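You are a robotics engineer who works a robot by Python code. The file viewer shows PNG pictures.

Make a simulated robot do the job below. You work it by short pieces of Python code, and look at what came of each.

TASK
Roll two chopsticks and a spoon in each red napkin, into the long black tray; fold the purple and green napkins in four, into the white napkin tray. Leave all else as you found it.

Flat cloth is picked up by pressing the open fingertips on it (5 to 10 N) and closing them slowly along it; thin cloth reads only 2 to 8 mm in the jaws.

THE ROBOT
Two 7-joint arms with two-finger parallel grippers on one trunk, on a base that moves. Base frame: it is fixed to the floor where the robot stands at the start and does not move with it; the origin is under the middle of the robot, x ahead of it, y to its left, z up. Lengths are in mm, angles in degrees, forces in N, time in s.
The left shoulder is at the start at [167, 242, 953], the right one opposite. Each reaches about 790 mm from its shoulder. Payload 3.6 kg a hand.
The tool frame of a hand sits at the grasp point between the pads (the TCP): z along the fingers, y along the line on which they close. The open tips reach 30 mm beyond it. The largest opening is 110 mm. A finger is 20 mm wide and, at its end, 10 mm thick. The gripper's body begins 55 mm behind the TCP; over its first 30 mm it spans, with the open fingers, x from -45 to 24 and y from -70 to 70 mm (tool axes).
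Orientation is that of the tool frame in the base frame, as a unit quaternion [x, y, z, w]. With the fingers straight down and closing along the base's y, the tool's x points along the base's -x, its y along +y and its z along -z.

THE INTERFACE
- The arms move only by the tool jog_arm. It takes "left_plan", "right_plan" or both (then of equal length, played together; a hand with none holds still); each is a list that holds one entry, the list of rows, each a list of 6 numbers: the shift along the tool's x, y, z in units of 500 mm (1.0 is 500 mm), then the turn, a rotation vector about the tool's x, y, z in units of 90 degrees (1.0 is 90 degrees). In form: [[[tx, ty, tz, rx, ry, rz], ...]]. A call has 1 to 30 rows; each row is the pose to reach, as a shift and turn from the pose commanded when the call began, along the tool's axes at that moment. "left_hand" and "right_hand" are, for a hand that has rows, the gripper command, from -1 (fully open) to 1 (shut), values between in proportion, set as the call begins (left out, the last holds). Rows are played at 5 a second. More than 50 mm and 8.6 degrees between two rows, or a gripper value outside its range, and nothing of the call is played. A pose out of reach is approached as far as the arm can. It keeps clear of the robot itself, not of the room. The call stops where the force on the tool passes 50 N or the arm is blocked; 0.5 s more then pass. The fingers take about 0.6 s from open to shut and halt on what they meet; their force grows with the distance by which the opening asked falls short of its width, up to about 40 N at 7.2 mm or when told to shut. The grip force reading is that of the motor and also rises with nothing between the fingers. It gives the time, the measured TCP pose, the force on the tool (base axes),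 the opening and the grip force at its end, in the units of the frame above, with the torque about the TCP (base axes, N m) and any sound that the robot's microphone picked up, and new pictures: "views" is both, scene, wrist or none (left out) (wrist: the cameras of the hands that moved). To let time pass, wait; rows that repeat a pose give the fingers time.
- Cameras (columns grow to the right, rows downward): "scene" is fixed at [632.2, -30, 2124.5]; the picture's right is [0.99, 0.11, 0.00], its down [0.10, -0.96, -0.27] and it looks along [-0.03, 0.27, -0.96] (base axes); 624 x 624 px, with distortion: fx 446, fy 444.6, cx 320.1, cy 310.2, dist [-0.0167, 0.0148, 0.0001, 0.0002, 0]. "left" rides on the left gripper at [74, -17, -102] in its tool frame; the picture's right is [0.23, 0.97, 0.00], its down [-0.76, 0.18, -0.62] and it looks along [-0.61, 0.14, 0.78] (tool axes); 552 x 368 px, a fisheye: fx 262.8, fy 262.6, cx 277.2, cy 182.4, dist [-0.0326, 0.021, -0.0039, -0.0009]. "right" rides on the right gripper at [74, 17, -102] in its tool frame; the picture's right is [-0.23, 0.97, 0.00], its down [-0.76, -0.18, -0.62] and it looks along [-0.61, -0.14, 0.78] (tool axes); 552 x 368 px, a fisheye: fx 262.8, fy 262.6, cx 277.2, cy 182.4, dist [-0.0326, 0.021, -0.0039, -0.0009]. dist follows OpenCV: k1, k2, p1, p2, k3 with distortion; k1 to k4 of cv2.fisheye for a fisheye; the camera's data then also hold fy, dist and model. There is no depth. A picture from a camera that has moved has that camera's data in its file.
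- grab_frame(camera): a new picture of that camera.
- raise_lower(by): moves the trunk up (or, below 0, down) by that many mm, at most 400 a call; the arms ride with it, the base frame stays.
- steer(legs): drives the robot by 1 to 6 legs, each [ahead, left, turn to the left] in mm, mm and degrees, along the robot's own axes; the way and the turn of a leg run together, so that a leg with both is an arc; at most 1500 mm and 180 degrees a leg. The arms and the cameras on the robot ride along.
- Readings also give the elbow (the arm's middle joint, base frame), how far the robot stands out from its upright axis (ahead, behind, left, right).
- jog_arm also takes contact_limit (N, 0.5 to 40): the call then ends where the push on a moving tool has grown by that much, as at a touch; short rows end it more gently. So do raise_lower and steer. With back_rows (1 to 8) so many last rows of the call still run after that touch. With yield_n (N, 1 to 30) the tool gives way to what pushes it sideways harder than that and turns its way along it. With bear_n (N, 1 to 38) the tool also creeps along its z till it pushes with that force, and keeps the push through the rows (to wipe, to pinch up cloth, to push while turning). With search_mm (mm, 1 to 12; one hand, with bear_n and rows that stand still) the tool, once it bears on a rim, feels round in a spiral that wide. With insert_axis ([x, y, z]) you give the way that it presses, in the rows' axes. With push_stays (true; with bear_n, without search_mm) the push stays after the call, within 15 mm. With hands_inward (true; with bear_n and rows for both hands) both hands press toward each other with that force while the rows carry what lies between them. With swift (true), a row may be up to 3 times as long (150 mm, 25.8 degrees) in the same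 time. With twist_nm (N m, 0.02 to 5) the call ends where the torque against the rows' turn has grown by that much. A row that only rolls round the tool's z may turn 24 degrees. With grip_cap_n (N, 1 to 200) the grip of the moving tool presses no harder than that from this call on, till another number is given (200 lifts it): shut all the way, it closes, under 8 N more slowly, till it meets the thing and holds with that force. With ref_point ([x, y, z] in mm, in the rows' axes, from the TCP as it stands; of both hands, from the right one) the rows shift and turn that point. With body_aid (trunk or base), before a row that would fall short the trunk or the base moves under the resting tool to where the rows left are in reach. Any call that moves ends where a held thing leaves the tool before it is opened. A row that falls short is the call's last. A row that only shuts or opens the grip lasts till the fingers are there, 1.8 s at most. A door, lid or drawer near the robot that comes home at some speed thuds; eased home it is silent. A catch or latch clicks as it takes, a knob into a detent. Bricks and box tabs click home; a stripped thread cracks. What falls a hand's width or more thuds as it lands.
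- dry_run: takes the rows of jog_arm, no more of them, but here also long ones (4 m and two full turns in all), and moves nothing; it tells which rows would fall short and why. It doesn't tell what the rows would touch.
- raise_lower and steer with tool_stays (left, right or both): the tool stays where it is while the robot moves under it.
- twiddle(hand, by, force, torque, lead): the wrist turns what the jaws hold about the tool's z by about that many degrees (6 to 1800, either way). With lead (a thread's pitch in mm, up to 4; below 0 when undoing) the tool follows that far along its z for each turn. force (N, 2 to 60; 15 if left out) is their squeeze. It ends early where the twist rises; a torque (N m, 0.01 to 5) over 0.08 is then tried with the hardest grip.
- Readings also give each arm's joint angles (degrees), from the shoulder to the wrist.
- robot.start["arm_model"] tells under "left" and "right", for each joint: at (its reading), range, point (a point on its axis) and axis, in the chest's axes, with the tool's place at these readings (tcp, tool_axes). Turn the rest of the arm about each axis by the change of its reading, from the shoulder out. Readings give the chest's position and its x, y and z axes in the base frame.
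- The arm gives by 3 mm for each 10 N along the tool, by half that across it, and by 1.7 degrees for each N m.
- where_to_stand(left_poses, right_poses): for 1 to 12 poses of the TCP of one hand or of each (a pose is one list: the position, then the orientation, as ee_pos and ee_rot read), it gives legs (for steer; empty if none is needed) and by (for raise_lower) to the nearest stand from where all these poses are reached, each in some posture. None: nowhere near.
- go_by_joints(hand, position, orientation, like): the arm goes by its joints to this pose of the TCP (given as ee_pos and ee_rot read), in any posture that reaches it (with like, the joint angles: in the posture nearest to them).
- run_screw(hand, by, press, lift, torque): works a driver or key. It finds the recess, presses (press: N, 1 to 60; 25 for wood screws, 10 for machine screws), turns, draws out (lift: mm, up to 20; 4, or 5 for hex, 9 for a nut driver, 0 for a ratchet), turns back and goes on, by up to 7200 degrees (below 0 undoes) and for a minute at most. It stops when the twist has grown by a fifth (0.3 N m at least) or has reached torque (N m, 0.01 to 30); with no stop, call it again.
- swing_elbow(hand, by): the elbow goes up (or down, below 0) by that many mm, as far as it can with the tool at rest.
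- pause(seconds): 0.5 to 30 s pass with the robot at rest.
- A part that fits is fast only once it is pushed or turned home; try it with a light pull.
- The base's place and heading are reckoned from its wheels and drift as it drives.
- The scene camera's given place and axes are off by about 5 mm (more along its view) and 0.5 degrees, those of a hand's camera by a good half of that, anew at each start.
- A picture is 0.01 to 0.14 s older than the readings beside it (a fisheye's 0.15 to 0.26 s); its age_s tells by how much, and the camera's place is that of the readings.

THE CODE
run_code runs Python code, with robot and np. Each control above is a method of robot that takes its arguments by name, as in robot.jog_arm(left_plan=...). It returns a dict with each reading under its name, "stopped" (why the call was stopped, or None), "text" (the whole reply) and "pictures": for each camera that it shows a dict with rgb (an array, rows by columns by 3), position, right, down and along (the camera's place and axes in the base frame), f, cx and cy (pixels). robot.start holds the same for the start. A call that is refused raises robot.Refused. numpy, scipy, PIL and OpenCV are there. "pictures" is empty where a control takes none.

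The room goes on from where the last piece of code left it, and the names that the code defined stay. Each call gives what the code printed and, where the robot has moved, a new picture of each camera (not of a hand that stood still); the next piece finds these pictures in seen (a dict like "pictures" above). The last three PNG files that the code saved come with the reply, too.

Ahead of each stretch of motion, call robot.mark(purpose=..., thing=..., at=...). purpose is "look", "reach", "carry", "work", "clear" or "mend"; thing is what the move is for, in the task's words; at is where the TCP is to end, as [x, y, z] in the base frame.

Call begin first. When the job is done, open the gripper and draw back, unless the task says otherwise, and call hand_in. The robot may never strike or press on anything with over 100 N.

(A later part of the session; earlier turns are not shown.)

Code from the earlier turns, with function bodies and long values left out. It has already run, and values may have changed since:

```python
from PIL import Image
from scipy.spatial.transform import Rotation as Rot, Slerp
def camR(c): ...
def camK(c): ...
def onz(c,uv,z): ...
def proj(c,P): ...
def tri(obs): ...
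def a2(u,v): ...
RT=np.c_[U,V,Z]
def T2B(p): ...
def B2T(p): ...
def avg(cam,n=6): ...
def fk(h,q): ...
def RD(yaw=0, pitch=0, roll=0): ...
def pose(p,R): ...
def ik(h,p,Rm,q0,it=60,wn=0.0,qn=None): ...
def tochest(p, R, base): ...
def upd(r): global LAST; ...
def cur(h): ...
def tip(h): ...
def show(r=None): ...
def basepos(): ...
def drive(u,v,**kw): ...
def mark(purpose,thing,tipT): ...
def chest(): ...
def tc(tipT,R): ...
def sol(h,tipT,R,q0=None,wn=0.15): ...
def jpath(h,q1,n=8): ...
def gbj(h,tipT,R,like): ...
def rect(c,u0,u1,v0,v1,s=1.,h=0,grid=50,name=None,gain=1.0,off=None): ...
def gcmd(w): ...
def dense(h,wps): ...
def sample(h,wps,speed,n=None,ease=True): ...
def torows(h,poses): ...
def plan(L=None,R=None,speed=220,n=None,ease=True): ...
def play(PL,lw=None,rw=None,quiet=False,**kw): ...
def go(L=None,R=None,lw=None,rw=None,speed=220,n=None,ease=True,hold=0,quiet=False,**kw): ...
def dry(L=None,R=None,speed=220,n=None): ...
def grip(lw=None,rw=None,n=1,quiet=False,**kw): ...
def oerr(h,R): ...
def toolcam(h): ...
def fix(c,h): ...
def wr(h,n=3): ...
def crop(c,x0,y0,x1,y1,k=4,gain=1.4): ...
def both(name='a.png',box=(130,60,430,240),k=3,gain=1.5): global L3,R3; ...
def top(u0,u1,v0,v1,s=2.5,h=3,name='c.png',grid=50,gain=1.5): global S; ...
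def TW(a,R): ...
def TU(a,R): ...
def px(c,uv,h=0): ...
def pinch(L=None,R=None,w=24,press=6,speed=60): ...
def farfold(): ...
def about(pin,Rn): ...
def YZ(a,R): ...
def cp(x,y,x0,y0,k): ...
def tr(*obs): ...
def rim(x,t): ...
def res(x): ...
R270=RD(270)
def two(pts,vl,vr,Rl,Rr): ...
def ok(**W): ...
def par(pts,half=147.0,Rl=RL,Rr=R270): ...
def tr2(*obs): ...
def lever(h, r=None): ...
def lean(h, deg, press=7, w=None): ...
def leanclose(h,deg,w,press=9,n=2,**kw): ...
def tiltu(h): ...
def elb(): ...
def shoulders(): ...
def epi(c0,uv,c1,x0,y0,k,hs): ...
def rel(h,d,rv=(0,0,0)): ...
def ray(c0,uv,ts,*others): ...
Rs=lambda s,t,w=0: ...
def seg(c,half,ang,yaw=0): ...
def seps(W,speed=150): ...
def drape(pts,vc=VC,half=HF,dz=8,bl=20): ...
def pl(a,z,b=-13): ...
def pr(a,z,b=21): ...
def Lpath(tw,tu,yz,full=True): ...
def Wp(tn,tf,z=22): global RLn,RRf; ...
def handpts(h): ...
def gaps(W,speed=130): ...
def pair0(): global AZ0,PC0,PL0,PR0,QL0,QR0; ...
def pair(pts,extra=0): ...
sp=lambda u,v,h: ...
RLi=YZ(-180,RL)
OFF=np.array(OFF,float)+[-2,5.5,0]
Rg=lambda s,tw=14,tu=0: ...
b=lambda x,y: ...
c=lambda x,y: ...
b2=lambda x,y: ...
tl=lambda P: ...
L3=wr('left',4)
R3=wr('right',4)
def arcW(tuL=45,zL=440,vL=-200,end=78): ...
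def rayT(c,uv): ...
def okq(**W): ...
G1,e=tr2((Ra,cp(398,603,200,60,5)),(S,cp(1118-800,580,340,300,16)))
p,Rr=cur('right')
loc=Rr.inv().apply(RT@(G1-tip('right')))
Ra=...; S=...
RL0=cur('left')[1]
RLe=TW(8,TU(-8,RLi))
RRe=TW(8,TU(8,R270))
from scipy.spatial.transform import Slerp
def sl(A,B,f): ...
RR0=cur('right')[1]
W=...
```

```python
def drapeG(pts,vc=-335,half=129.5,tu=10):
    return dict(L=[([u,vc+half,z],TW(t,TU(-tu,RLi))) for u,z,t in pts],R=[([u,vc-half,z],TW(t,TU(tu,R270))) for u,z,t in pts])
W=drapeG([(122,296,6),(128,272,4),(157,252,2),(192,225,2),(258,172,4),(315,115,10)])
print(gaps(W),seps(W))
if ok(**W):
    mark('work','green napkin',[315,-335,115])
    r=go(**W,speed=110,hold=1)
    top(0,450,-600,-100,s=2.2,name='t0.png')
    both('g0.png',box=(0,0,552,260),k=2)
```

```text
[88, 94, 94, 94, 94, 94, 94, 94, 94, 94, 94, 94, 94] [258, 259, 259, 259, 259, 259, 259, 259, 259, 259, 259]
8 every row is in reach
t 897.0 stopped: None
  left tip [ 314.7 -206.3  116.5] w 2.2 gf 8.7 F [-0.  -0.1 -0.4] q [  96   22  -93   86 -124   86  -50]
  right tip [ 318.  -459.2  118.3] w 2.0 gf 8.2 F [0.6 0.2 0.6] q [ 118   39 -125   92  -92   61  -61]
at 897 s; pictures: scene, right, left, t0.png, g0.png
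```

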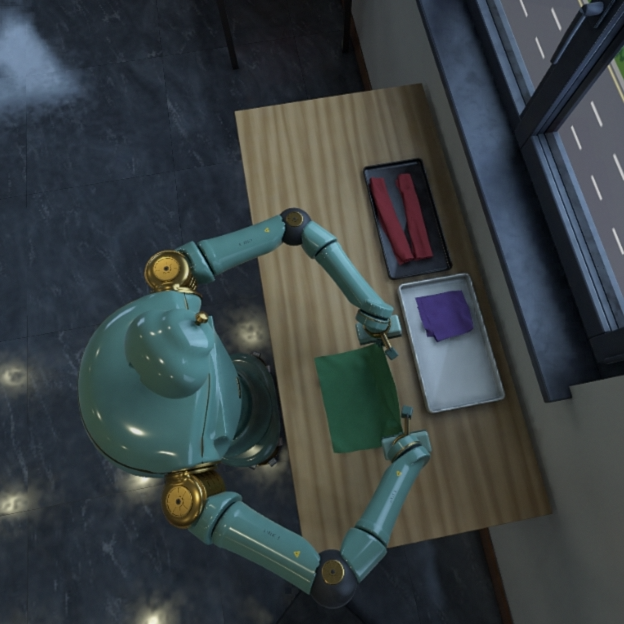

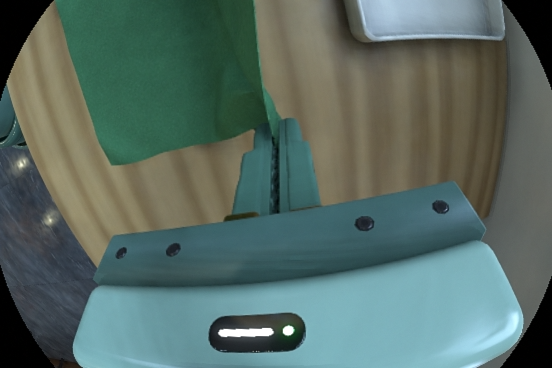

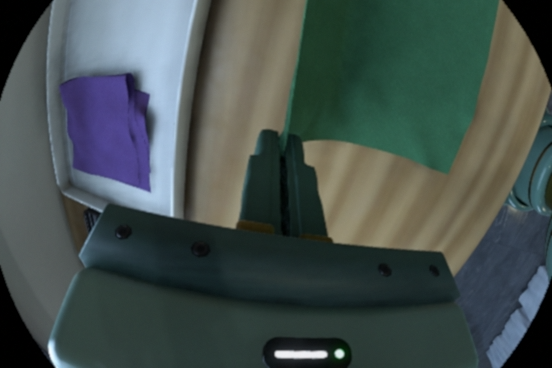

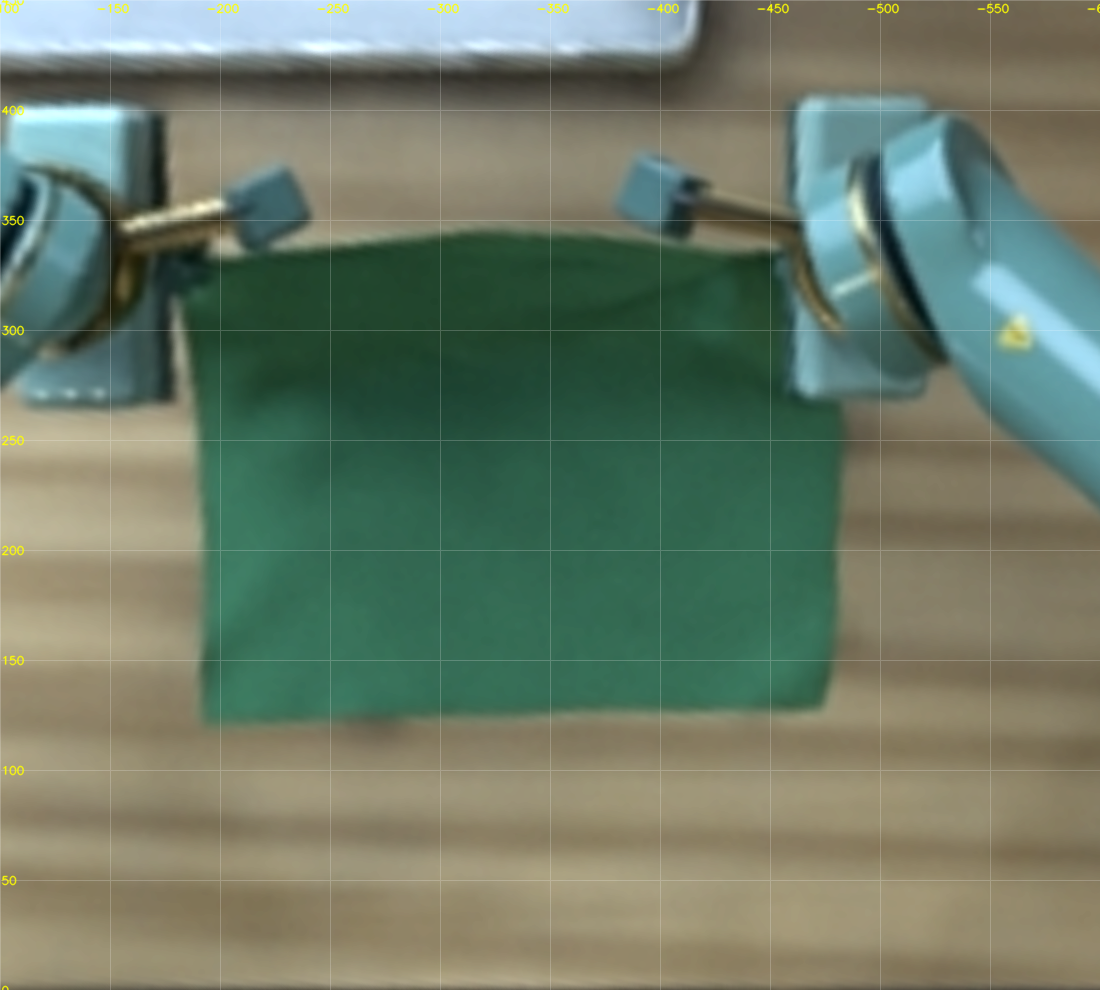

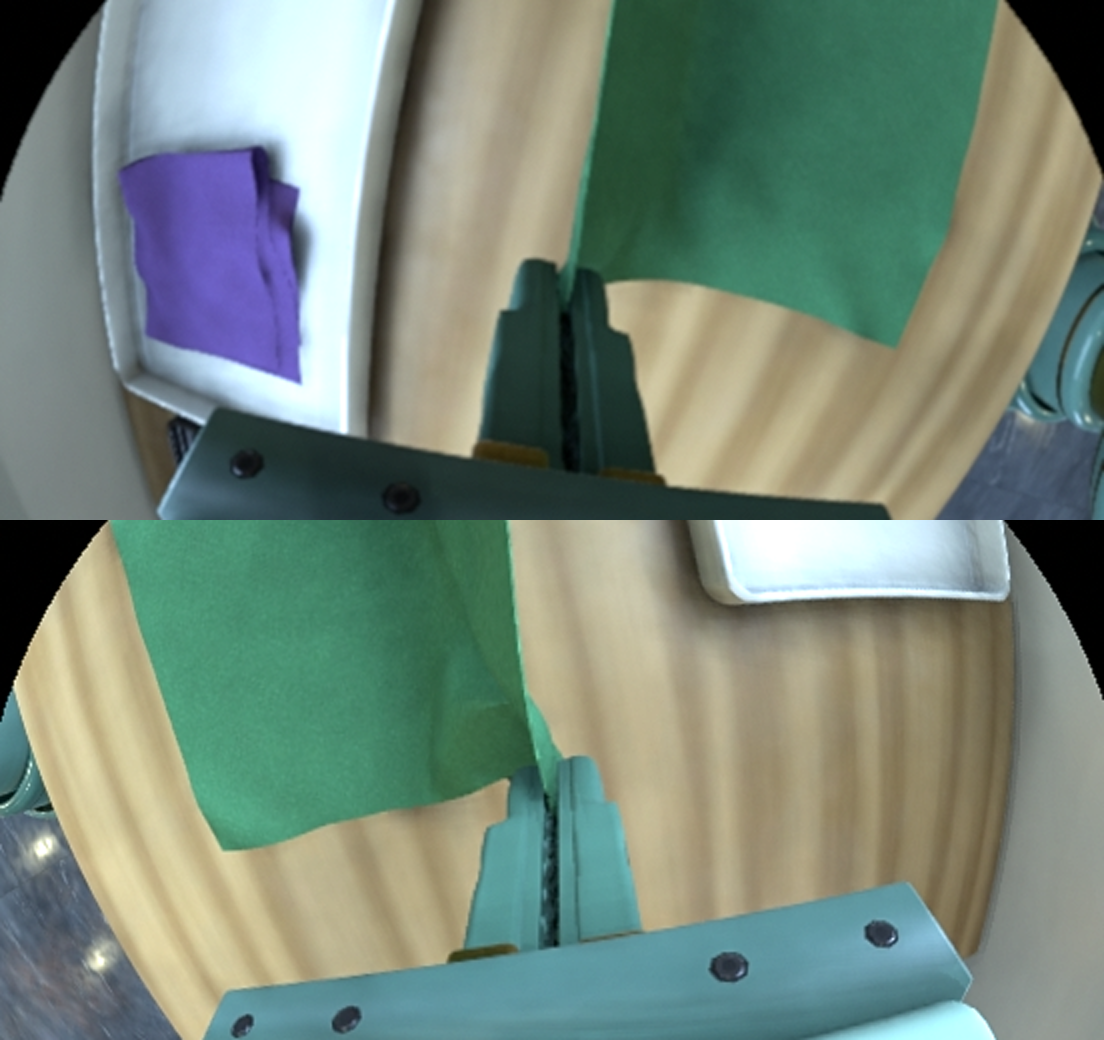

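```python
Image.fromarray(np.hstack([crop(L3,400,130,500,210,k=7,gain=1.5),crop(R3,70,125,170,205,k=7,gain=1.5)])).save('a.png')
for c,uv in ((L3,(447.3,173.2)),(R3,(110.8,164.7))):
    print([ (px(c,uv,h)+OFF).round(1) for h in (0,4,8)])
for c,uvs in ((L3,[(400,155),(350,141)]),(R3,[(160,151),(215,142)])):
    print([ (px(c,uv,2)+OFF).round(1) for uv in uvs])
print(tr2((L3,(447.3,173.2)),(S,np.ravel(proj(S,T2B([121,-192,3]))))),tr2((R3,(110.8,164.7)),(S,np.ravel(proj(S,T2B([127,-474,3]))))))
```

```text
[array([ 122.4, -193.8,    0. ]), array([ 125.2, -194.8,    4. ]), array([ 128. , -195.9,    8. ])]
[array([ 125.8, -471.9,    0. ]), array([ 128.6, -471. ,    4. ]), array([ 131.3, -470.1,    8. ])]
[array([ 190.9, -195.2,    2. ]), array([ 248.4, -192.8,    2. ])]
[array([ 194.4, -476. ,    2. ]), array([ 256. , -484.8,    2. ])]
(array([ 121.1, -191.6,   -6.1]), [1.1, 1.1]) (array([ 127. , -473.7,   -3. ]), [0.6, 0.6])
at 897 s; pictures: a.png
```

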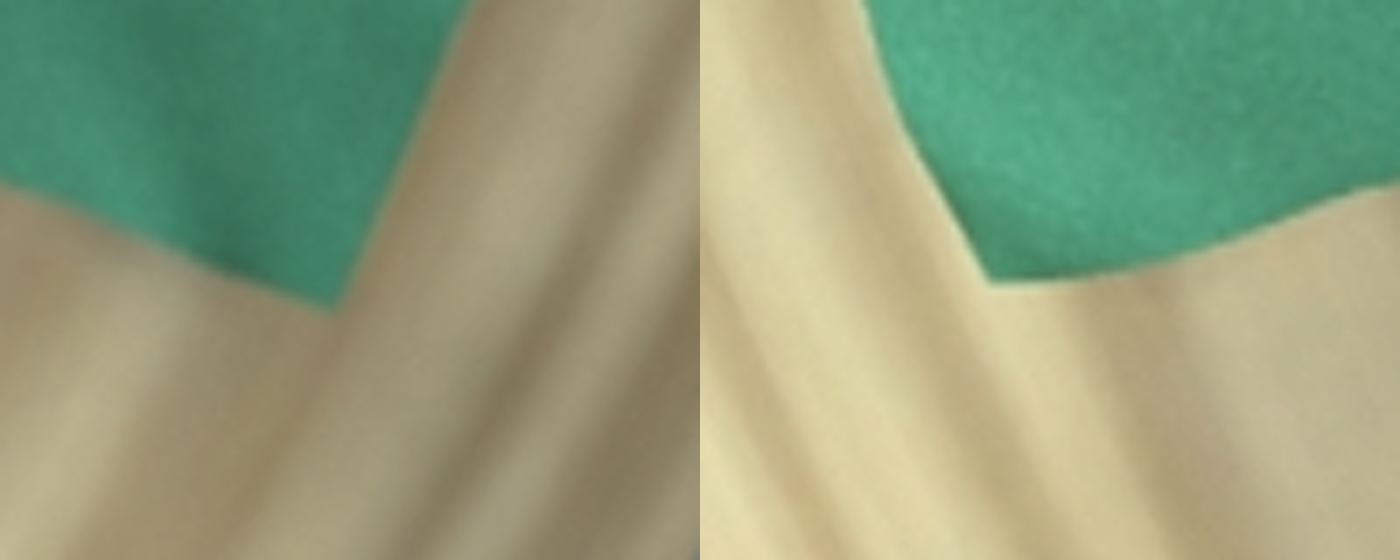

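```python
HL=np.array([122.5,-193.]);HR=np.array([126.5,-473.])
pts=[(150,118,16),(110,104,22),(70,71,28),(42,40,33),(27,13,35)]
W=dict(L=[([HL[0]+a,-205,z],TW(t,TU(-8,RLi))) for a,z,t in pts],R=[([HR[0]+a-1,-461,z],TW(t,TU(8,R270))) for a,z,t in pts])
print(gaps(W),seps(W))
if ok(**W):
    mark('work','green napkin',[150,-333,13])
    r=go(**W,speed=100,hold=1)
    print(elb())
    top(0,450,-600,-100,s=2.2,name='t0.png')
    both('g0.png',box=(0,0,552,260),k=2)
```

```text
[86, 83, 82, 82, 82, 82, 82, 82, 82, 82] [254, 256, 256, 256, 256, 256, 256, 256, 256]
7 left hand would fall short: row 6, 7 (row 6: joint 3, 5 at its end (1 is at the shoulder); short by 13.0 mm and 1.0 degrees; another posture of the arm reaches the last pose; with body_aid the robot looks for a place from which the rows are in reach)
right hand would fall short: row 5, 6, 7 (row 5: joint 5 at its end (1 is at the shoulder); short by 5.0 mm and 1.0 degrees; another posture of the arm reaches the last pose; with body_aid the robot looks for a place from which the rows are in reach)
at 897 s; pictures: scene
```

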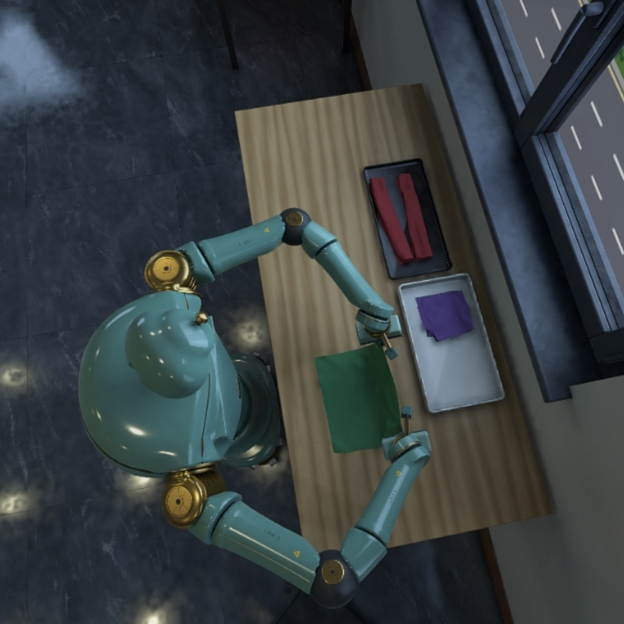

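```python
for tw in (15,22,28):
  for tu in (0,8,16,24):
    pts=[(150,118,10+(tw-10)*.2),(110,104,10+(tw-10)*.45),(70,71,10+(tw-10)*.7),(42,40,10+(tw-10)*.9),(27,13,tw),(10,30,tw)]
    Wl=[([HL[0]+a,-205,z],TW(t,TU(-tu,RLi))) for a,z,t in pts];Wr=[([HR[0]+a-1,-461,z],TW(t,TU(tu,R270))) for a,z,t in pts]
    print(tw,tu,okq(L=Wl),okq(R=Wr))
am=robot.start['arm_model']
print([j['range'] for j in am['left']['joints']] if 'joints' in am['left'] else am['left'])
```

```text
15 0 True True
15 8 True True
15 16 True True
15 24 True True
22 0 True True
22 8 True True
22 16 True True
22 24 False True
28 0 True False
28 8 True False
28 16 False False
28 24 False True
{'at': [19.17, 131.57, 16.27, 120.25, 157.69, -91.68, 60.83], 'range': [[-66.0, 170.0], [-23.0, 147.0], [-147.0, 147.0], [2.0, 144.0], [-164.0, 164.0], [-164.0, 164.0], [-172.0, 172.0]], 'point': [[19.2, 173.6, 0.1], [19.2, 241.6, 0.1], [-1.2, 311.7, 58.7], [-24.5, 469.6, 210.6], [59.1, 436.2, 245.7], [222.3, 330.9, 270.8], [245.1, 330.9, 220.7]], 'axis': [[0.0, -1.0, -0.0001], [0.9443, 0.0, 0.329], [0.2183, -0.7481, -0.6266], [0.5009, 0.637, -0.5859], [-0.8334, 0.5375, -0.1281], [-0.8949, -0.4231, 0.1423], [-0.414, -0.0005, 0.9103]], 'slides': [False, False, False, False, False, False, False], 'tcp': [301.0, 331.0, 97.8], 'tool_axes': [[-0.9103, -0.001, -0.414], [-0.0011, 1.0, 0.0], [0.414, 0.0005, -0.9103]]}
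at 897 s; pictures: scene
```

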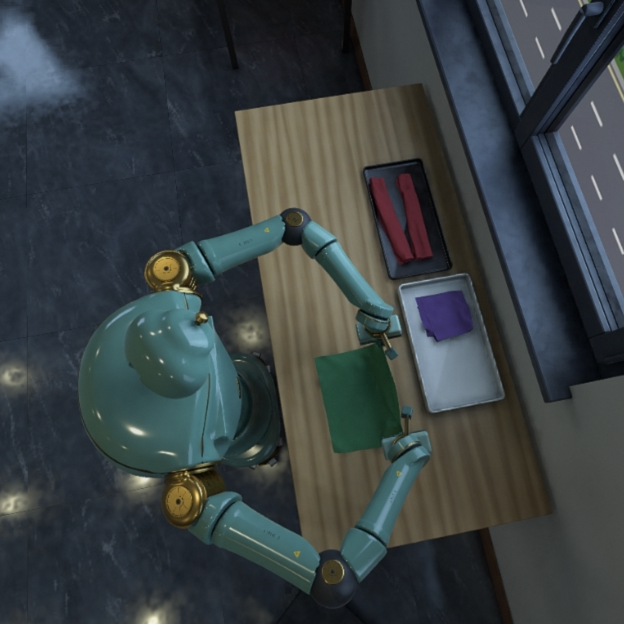

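```python
def arcG(tl,tr):
    P=[(150,118,.2),(110,104,.45),(70,71,.7),(42,40,.9),(27,13,1)]
    return dict(L=[([HL[0]+a,-205,z],TW(10+(tl-10)*f,TU(-6,RLi))) for a,z,f in P],R=[([HR[0]+a-1,-461,z],TW(10+(tr-10)*f,TU(8,R270))) for a,z,f in P])
W=arcG(25,22)
if ok(**W):
    mark('work','green napkin',[150,-333,13])
    r=go(**W,speed=100,n=13,hold=1)
    print(elb())
    top(0,450,-600,-100,s=2.2,name='t0.png')
    both('g0.png',box=(0,0,552,260),k=2)
```

```text
6 every row is in reach
t 900.1 stopped: None
  left tip [ 151.4 -204.4   12.2] w 2.2 gf 8.9 F [-0.1 -0.8  0.7] q [  97   18 -123  124 -164   83    8]
  right tip [ 153.4 -466.9   11.1] w 2.0 gf 8.4 F [-0.5  1.3  0.1] q [  98   57 -126  132 -162   65  -14]
[array([125.,  67., 346.]), array([   9., -742.,  352.])]
at 900 s; pictures: scene, right, left, t0.png, g0.png
```

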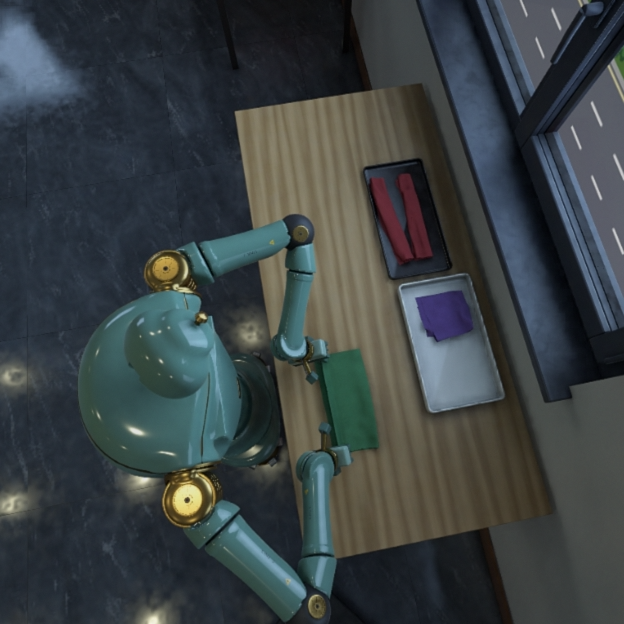

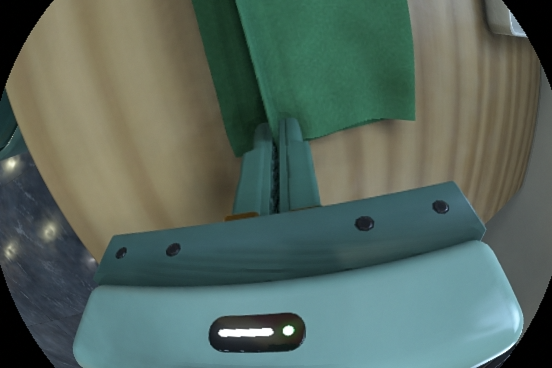

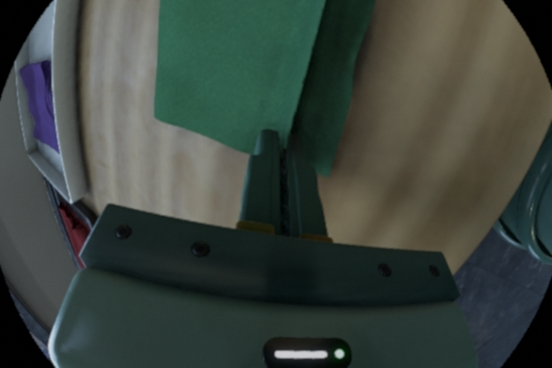

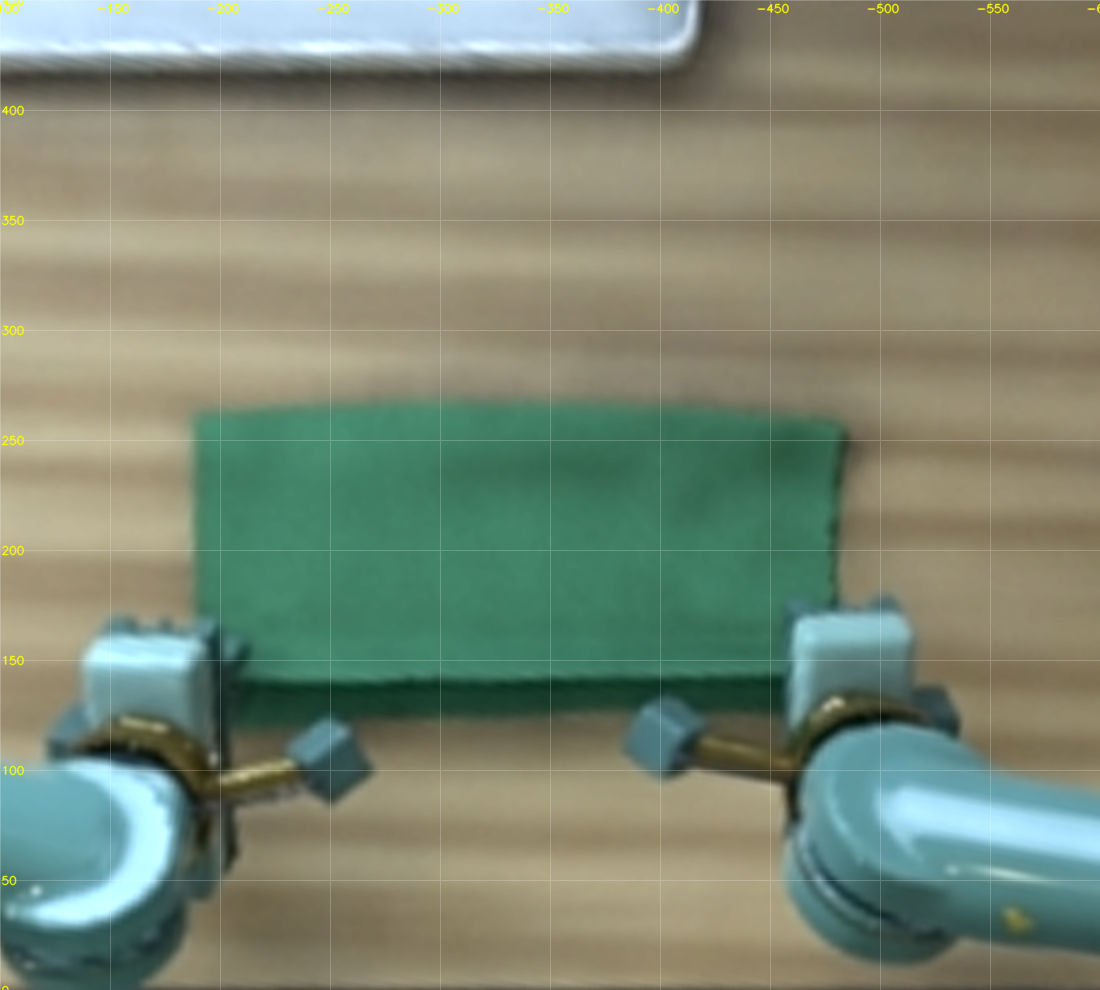

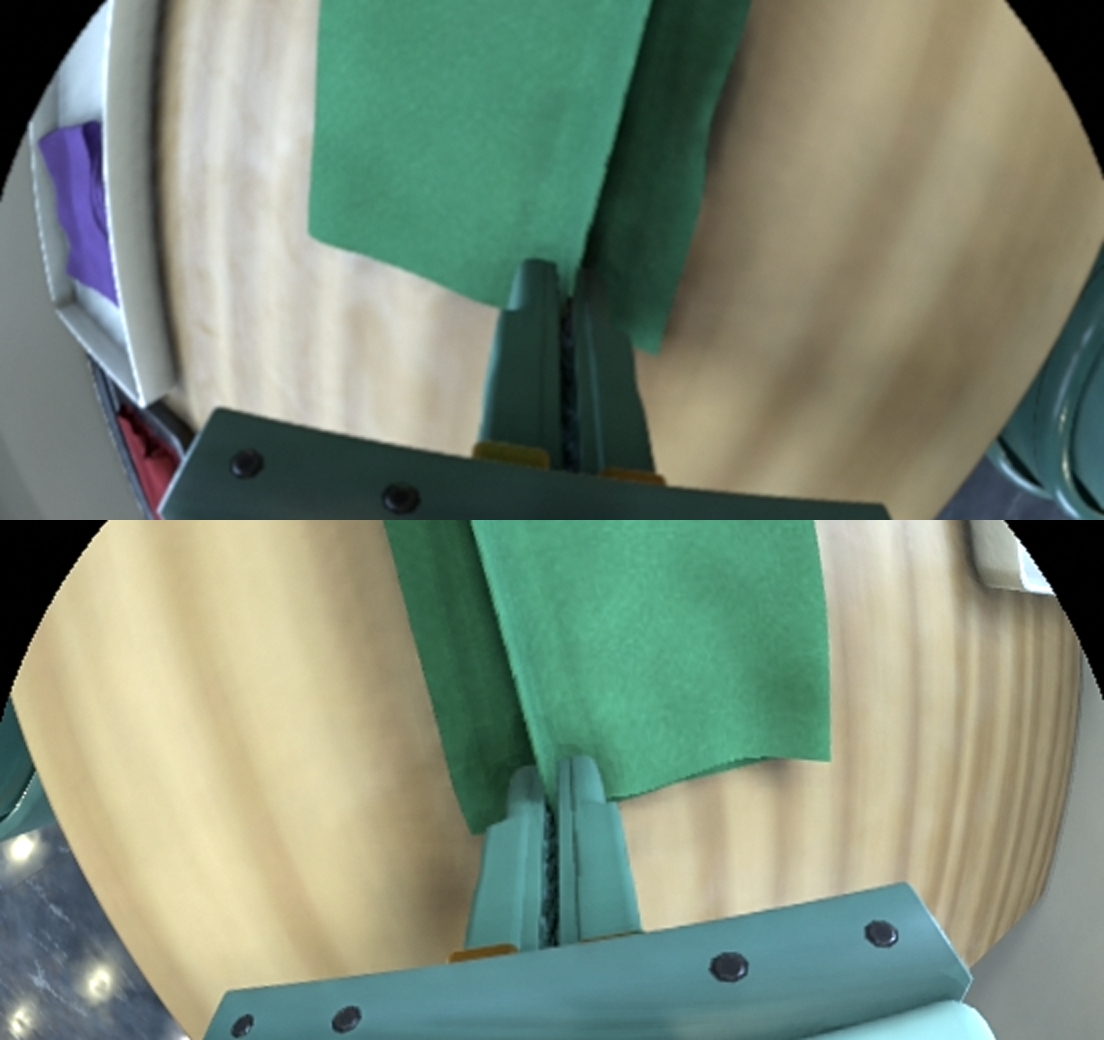

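```python
print(tr2((L3,(155,117.5)),(S,np.ravel(proj(S,T2B([262,-188,3]))))),tr2((R3,(415,120)),(S,np.ravel(proj(S,T2B([256,-485,3]))))))
tl,tr_=tip('left'),tip('right');QL,QR=cur('left')[1],cur('right')[1]
W=dict(L=[(tl+[-4,0,2],QL),(tl+[-14,2,12],TW(-3,QL)),(tl+[-28,4,40],TW(-8,QL)),(tl+[-32,0,62],TW(-12,QL))],
       R=[(tr_+[-4,1,2],QR),(tr_+[-14,0,12],TW(-3,QR)),(tr_+[-28,-2,40],TW(-8,QR)),(tr_+[-32,0,62],TW(-12,QR))])
if ok(**W):
    mark('clear','green napkin',[120,-333,74])
    r=go(**W,lw=18,rw=18,n=11)
    top(50,350,-550,-120,s=2.6,name='t0.png',grid=25)
    both('g0.png',box=(0,0,552,260),k=2)
```

```text
(array([ 261.9, -187.9,    3.3]), [0.2, 0.2]) (array([ 254.5, -482.7,   22.4]), [1.7, 1.7])
3 every row is in reach
t 902.9 stopped: None
  left tip [ 117.4 -202.4   73.2] w 17.9 gf 0.2 F [ 0.  -0.3 -0.5] q [ 104   23 -113  129 -140   83   -2]
  right tip [ 121.1 -465.2   73.5] w 17.9 gf 0.0 F [-0.1 -0.3 -0.1] q [ 110   60 -123  137 -134   71  -28]
at 903 s; pictures: scene, right, left, t0.png, g0.png
```

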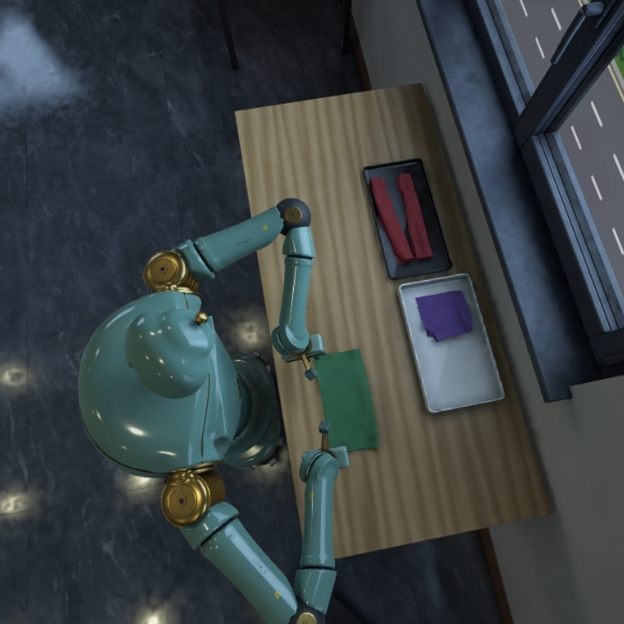

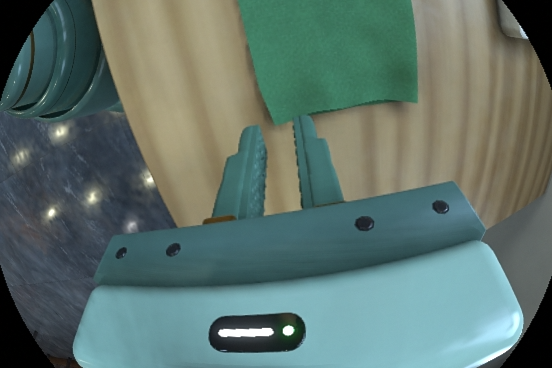

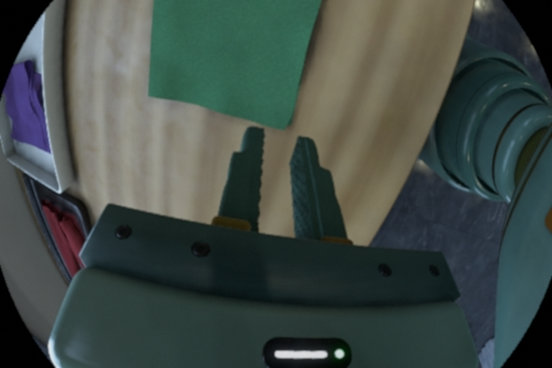

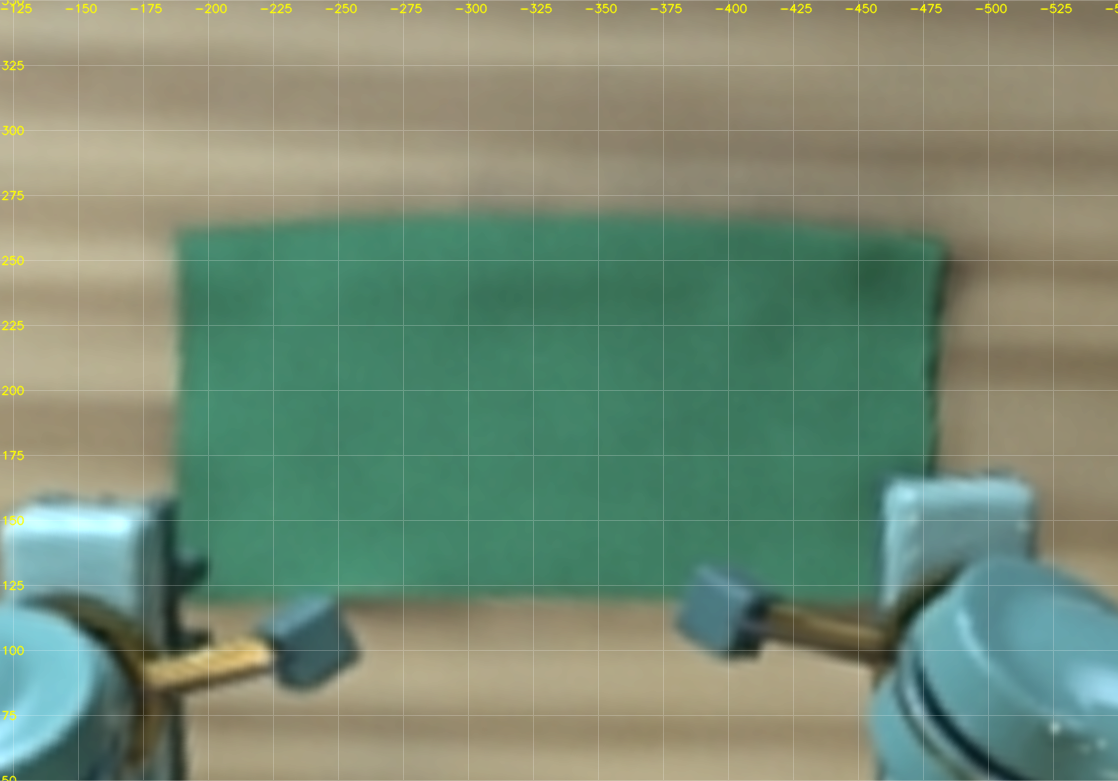

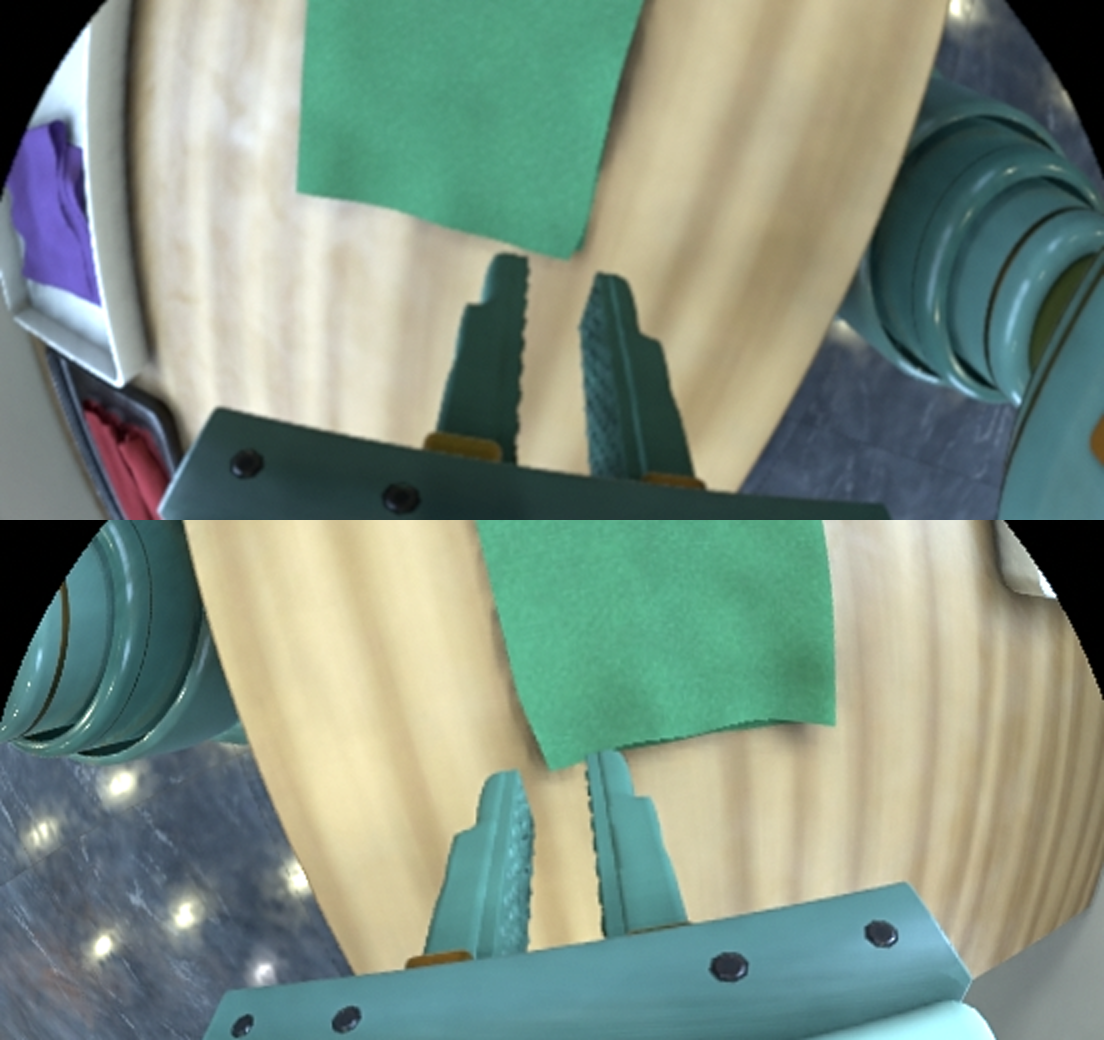

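```python
an=0;PN=np.array([146,-333.5]);PF=np.array([241,-335.])
RLn=TW(20,RD(180));RRf=TW(-17,RD(180))
QL,QR=cur('left')[1],cur('right')[1]
W=dict(L=[([122,-250,62],sl(QL,RLn,.55)),([*PN,22],RLn)],R=[([225,-415,66],sl(QR,RRf,.55)),([*PF,24],RRf)])
print(gaps(W))
if ok(**W) and min(gaps(W))>=22:
    mark('reach','green napkin',[193,-334,5])
    r=go(**W,lw=68,rw=68,speed=130,hold=1)
    print(elb())
    top(50,350,-550,-120,s=2.6,name='t0.png',grid=25)
    both('g0.png',box=(0,0,552,260),k=2)
```

```text
[80, 75, 80, 93, 76, 65, 61, 52, 38, 38, 40, 35, 31]
13 every row is in reach
t 906.1 stopped: None
  left tip [ 147.  -335.    23.3] w 67.9 gf 0.0 F [-0.7  0.4  0.7] q [  92   -6 -111   99 -149   94   85]
  right tip [ 239.3 -334.2   22.8] w 67.7 gf 0.0 F [-0.7  0.   0.3] q [  93   14 -108   70 -104   96   24]
[array([128., -70., 329.]), array([ 131., -542.,  332.])]
at 906 s; pictures: scene, right, left, t0.png, g0.png
```

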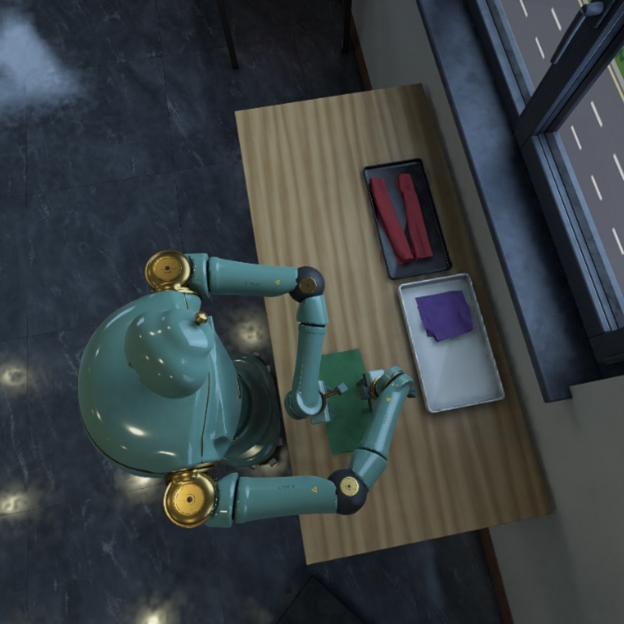

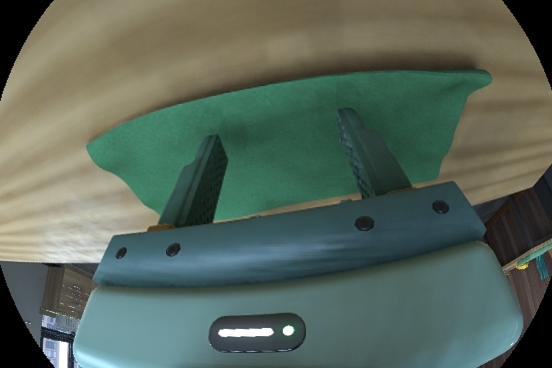

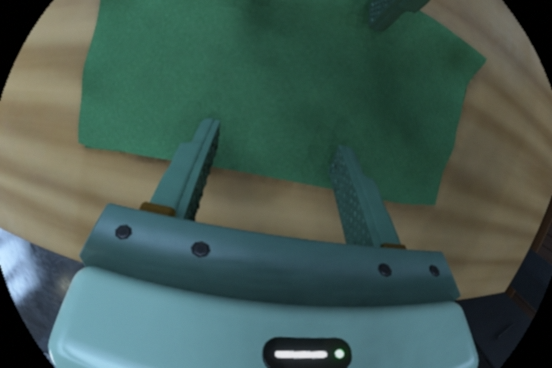

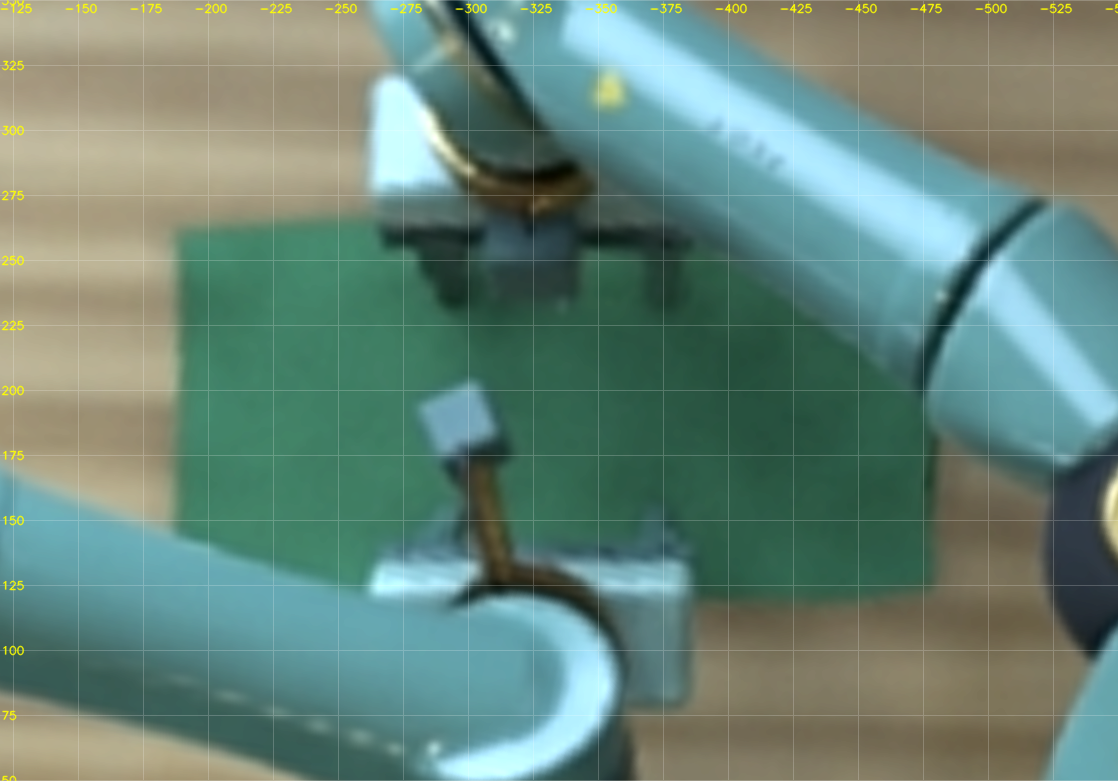

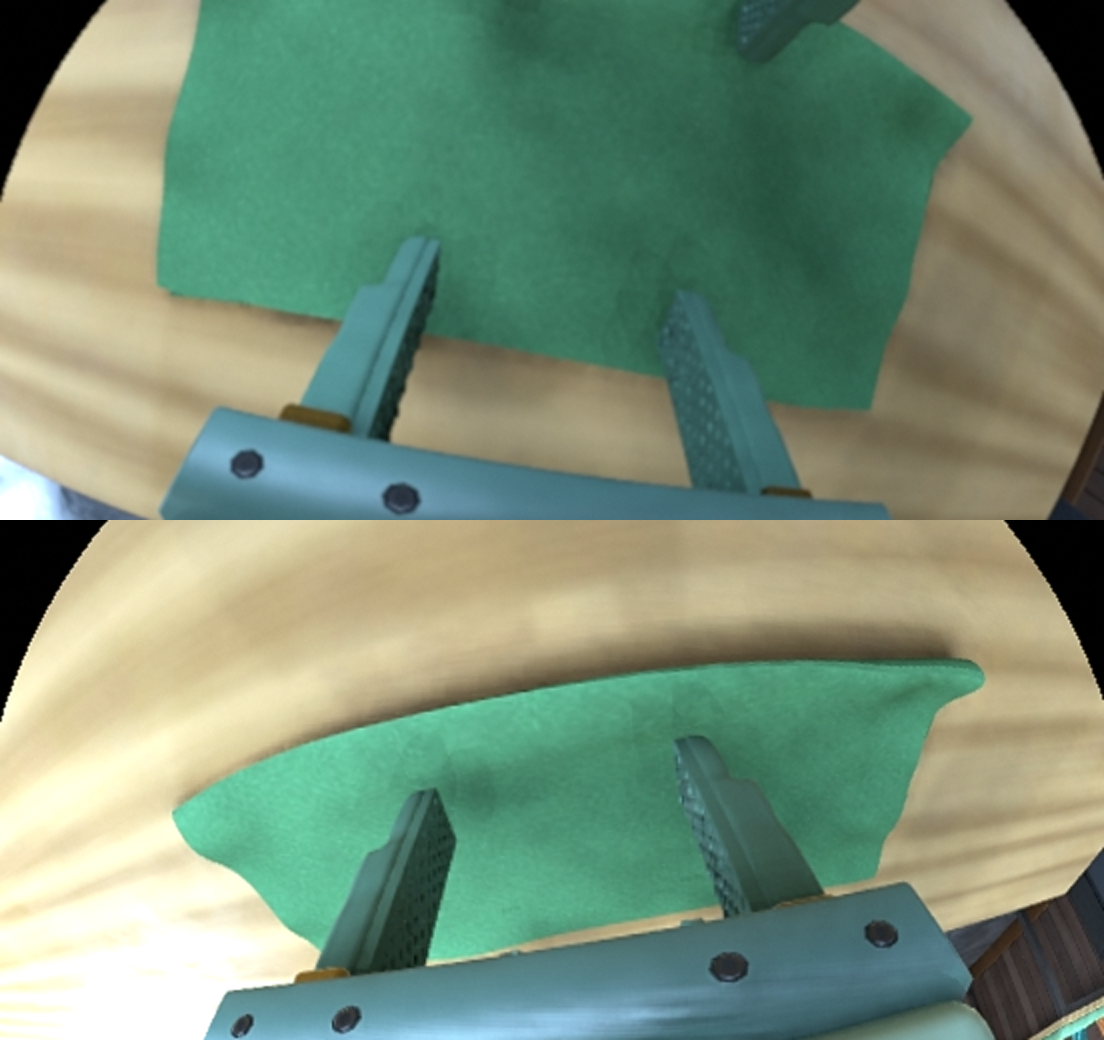

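```python
for c,pp in ((L3,[((79,142),4),((436,204),4),((468,86),5),((85,65),4)]),(R3,[((87,147),5),((492,78),18),((440,177),4),((468,95),5),((122,182),4)])):
    print([(px(c,uv,h)+OFF).round(1) for uv,h in pp])
for h in ('left','right'):
    print(h,rel(h,[0,39,0])[0].round(1),rel(h,[0,-39,0])[0].round(1))
```

```text
[array([ 123.8, -189.9,    4. ]), array([ 125.9, -481.7,    4. ]), array([ 230.4, -479.4,    5. ]), array([ 181.5, -189.1,    4. ])]
[array([ 259.8, -190.3,    5. ]), array([ 254.1, -483.2,   18. ]), array([ 118.6, -484.1,    4. ]), array([ 229., -478.,    5.]), array([ 209.7, -188.4,    4. ])]
left [ 147.  -374.    23.3] [ 147.1 -296.    23.3]
right [ 239.1 -373.2   23.1] [ 239.4 -295.2   22.5]
at 906 s; pictures: none, as the robot has not moved
```

```python
mark('reach','green napkin',[193,-335,5])
r=go(L=[([146.5,-335.2,5.5],RLn)],R=[([240.5,-335,5.5],RRf)],n=3,contact_limit=4)
r=grip(lw=68,rw=68,n=5,bear_n=7.5)
print(lever('left'),lever('right'))
```

```text
t 907.7 stopped: stopped in row 3 (left hand): the force on the tool changed by as much as was asked; the commanded pose now lies on the row's line, as far along as the tool got
  left tip [ 146.4 -335.1    5.1] w 67.9 gf 0.1 F [-0.7 -0.2  3.2] q [  90   -6 -112   97 -150   92   85]
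  right tip [ 240.7 -336.3    6.6] w 67.7 gf 0.0 F [-0.6  0.1 -0.4] q [  92   14 -108   68 -104   94   23]
t 908.9 stopped: None
  left tip [ 146.4 -335.3    5. ] w 67.9 gf 0.2 F [0.9 1.2 9.8] q [  90   -6 -112   97 -150   92   85]
  right tip [ 239.8 -336.2    5.1] w 67.7 gf 0.0 F [ 0.8 -2.2  9. ] q [  91   14 -108   68 -105   94   23]
(-4.0, 8.9) (-0.5, 8.9)
at 909 s; pictures: scene, right, left
```

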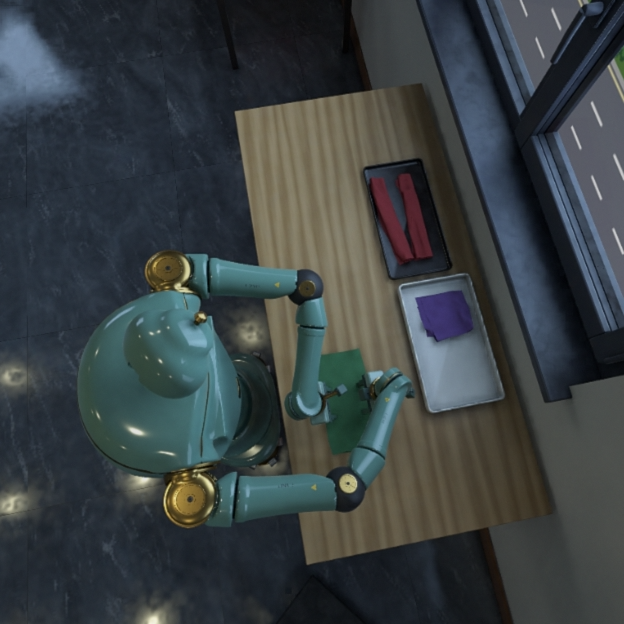

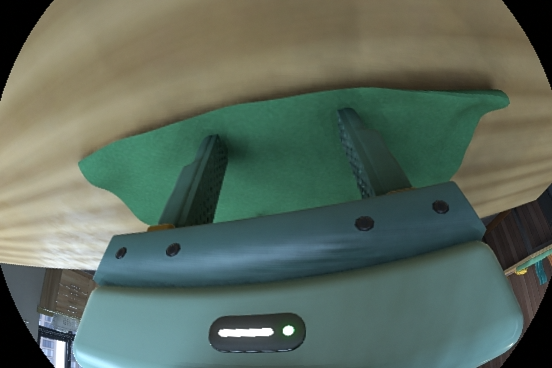

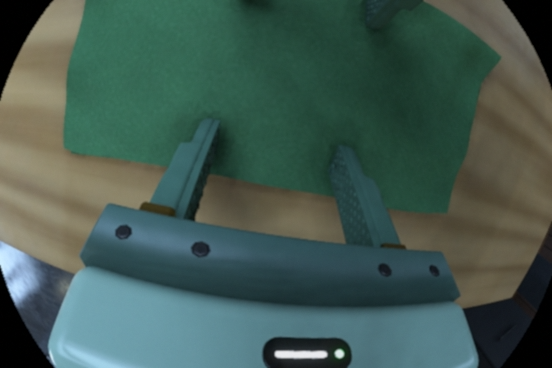

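```python
mark('work','green napkin',[193,-335,5])
r=grip(lw=0,rw=0,n=9,bear_n=7,grip_cap_n=7.5)
top(50,350,-550,-120,s=2.6,name='t0.png',grid=25)
both('g0.png',box=(0,0,552,260),k=2)
```

```text
t 915.9 stopped: None
  left tip [ 145.3 -336.8    5.2] w 5.5 gf 9.6 F [-0.2  0.4  6.7] q [  90   -6 -112   97 -150   92   85]
  right tip [ 239.1 -336.2    5.2] w 2.3 gf 9.9 F [-2.1 -1.5  8.2] q [  91   14 -108   67 -104   94   23]
at 916 s; pictures: scene, right, left, t0.png, g0.png
```

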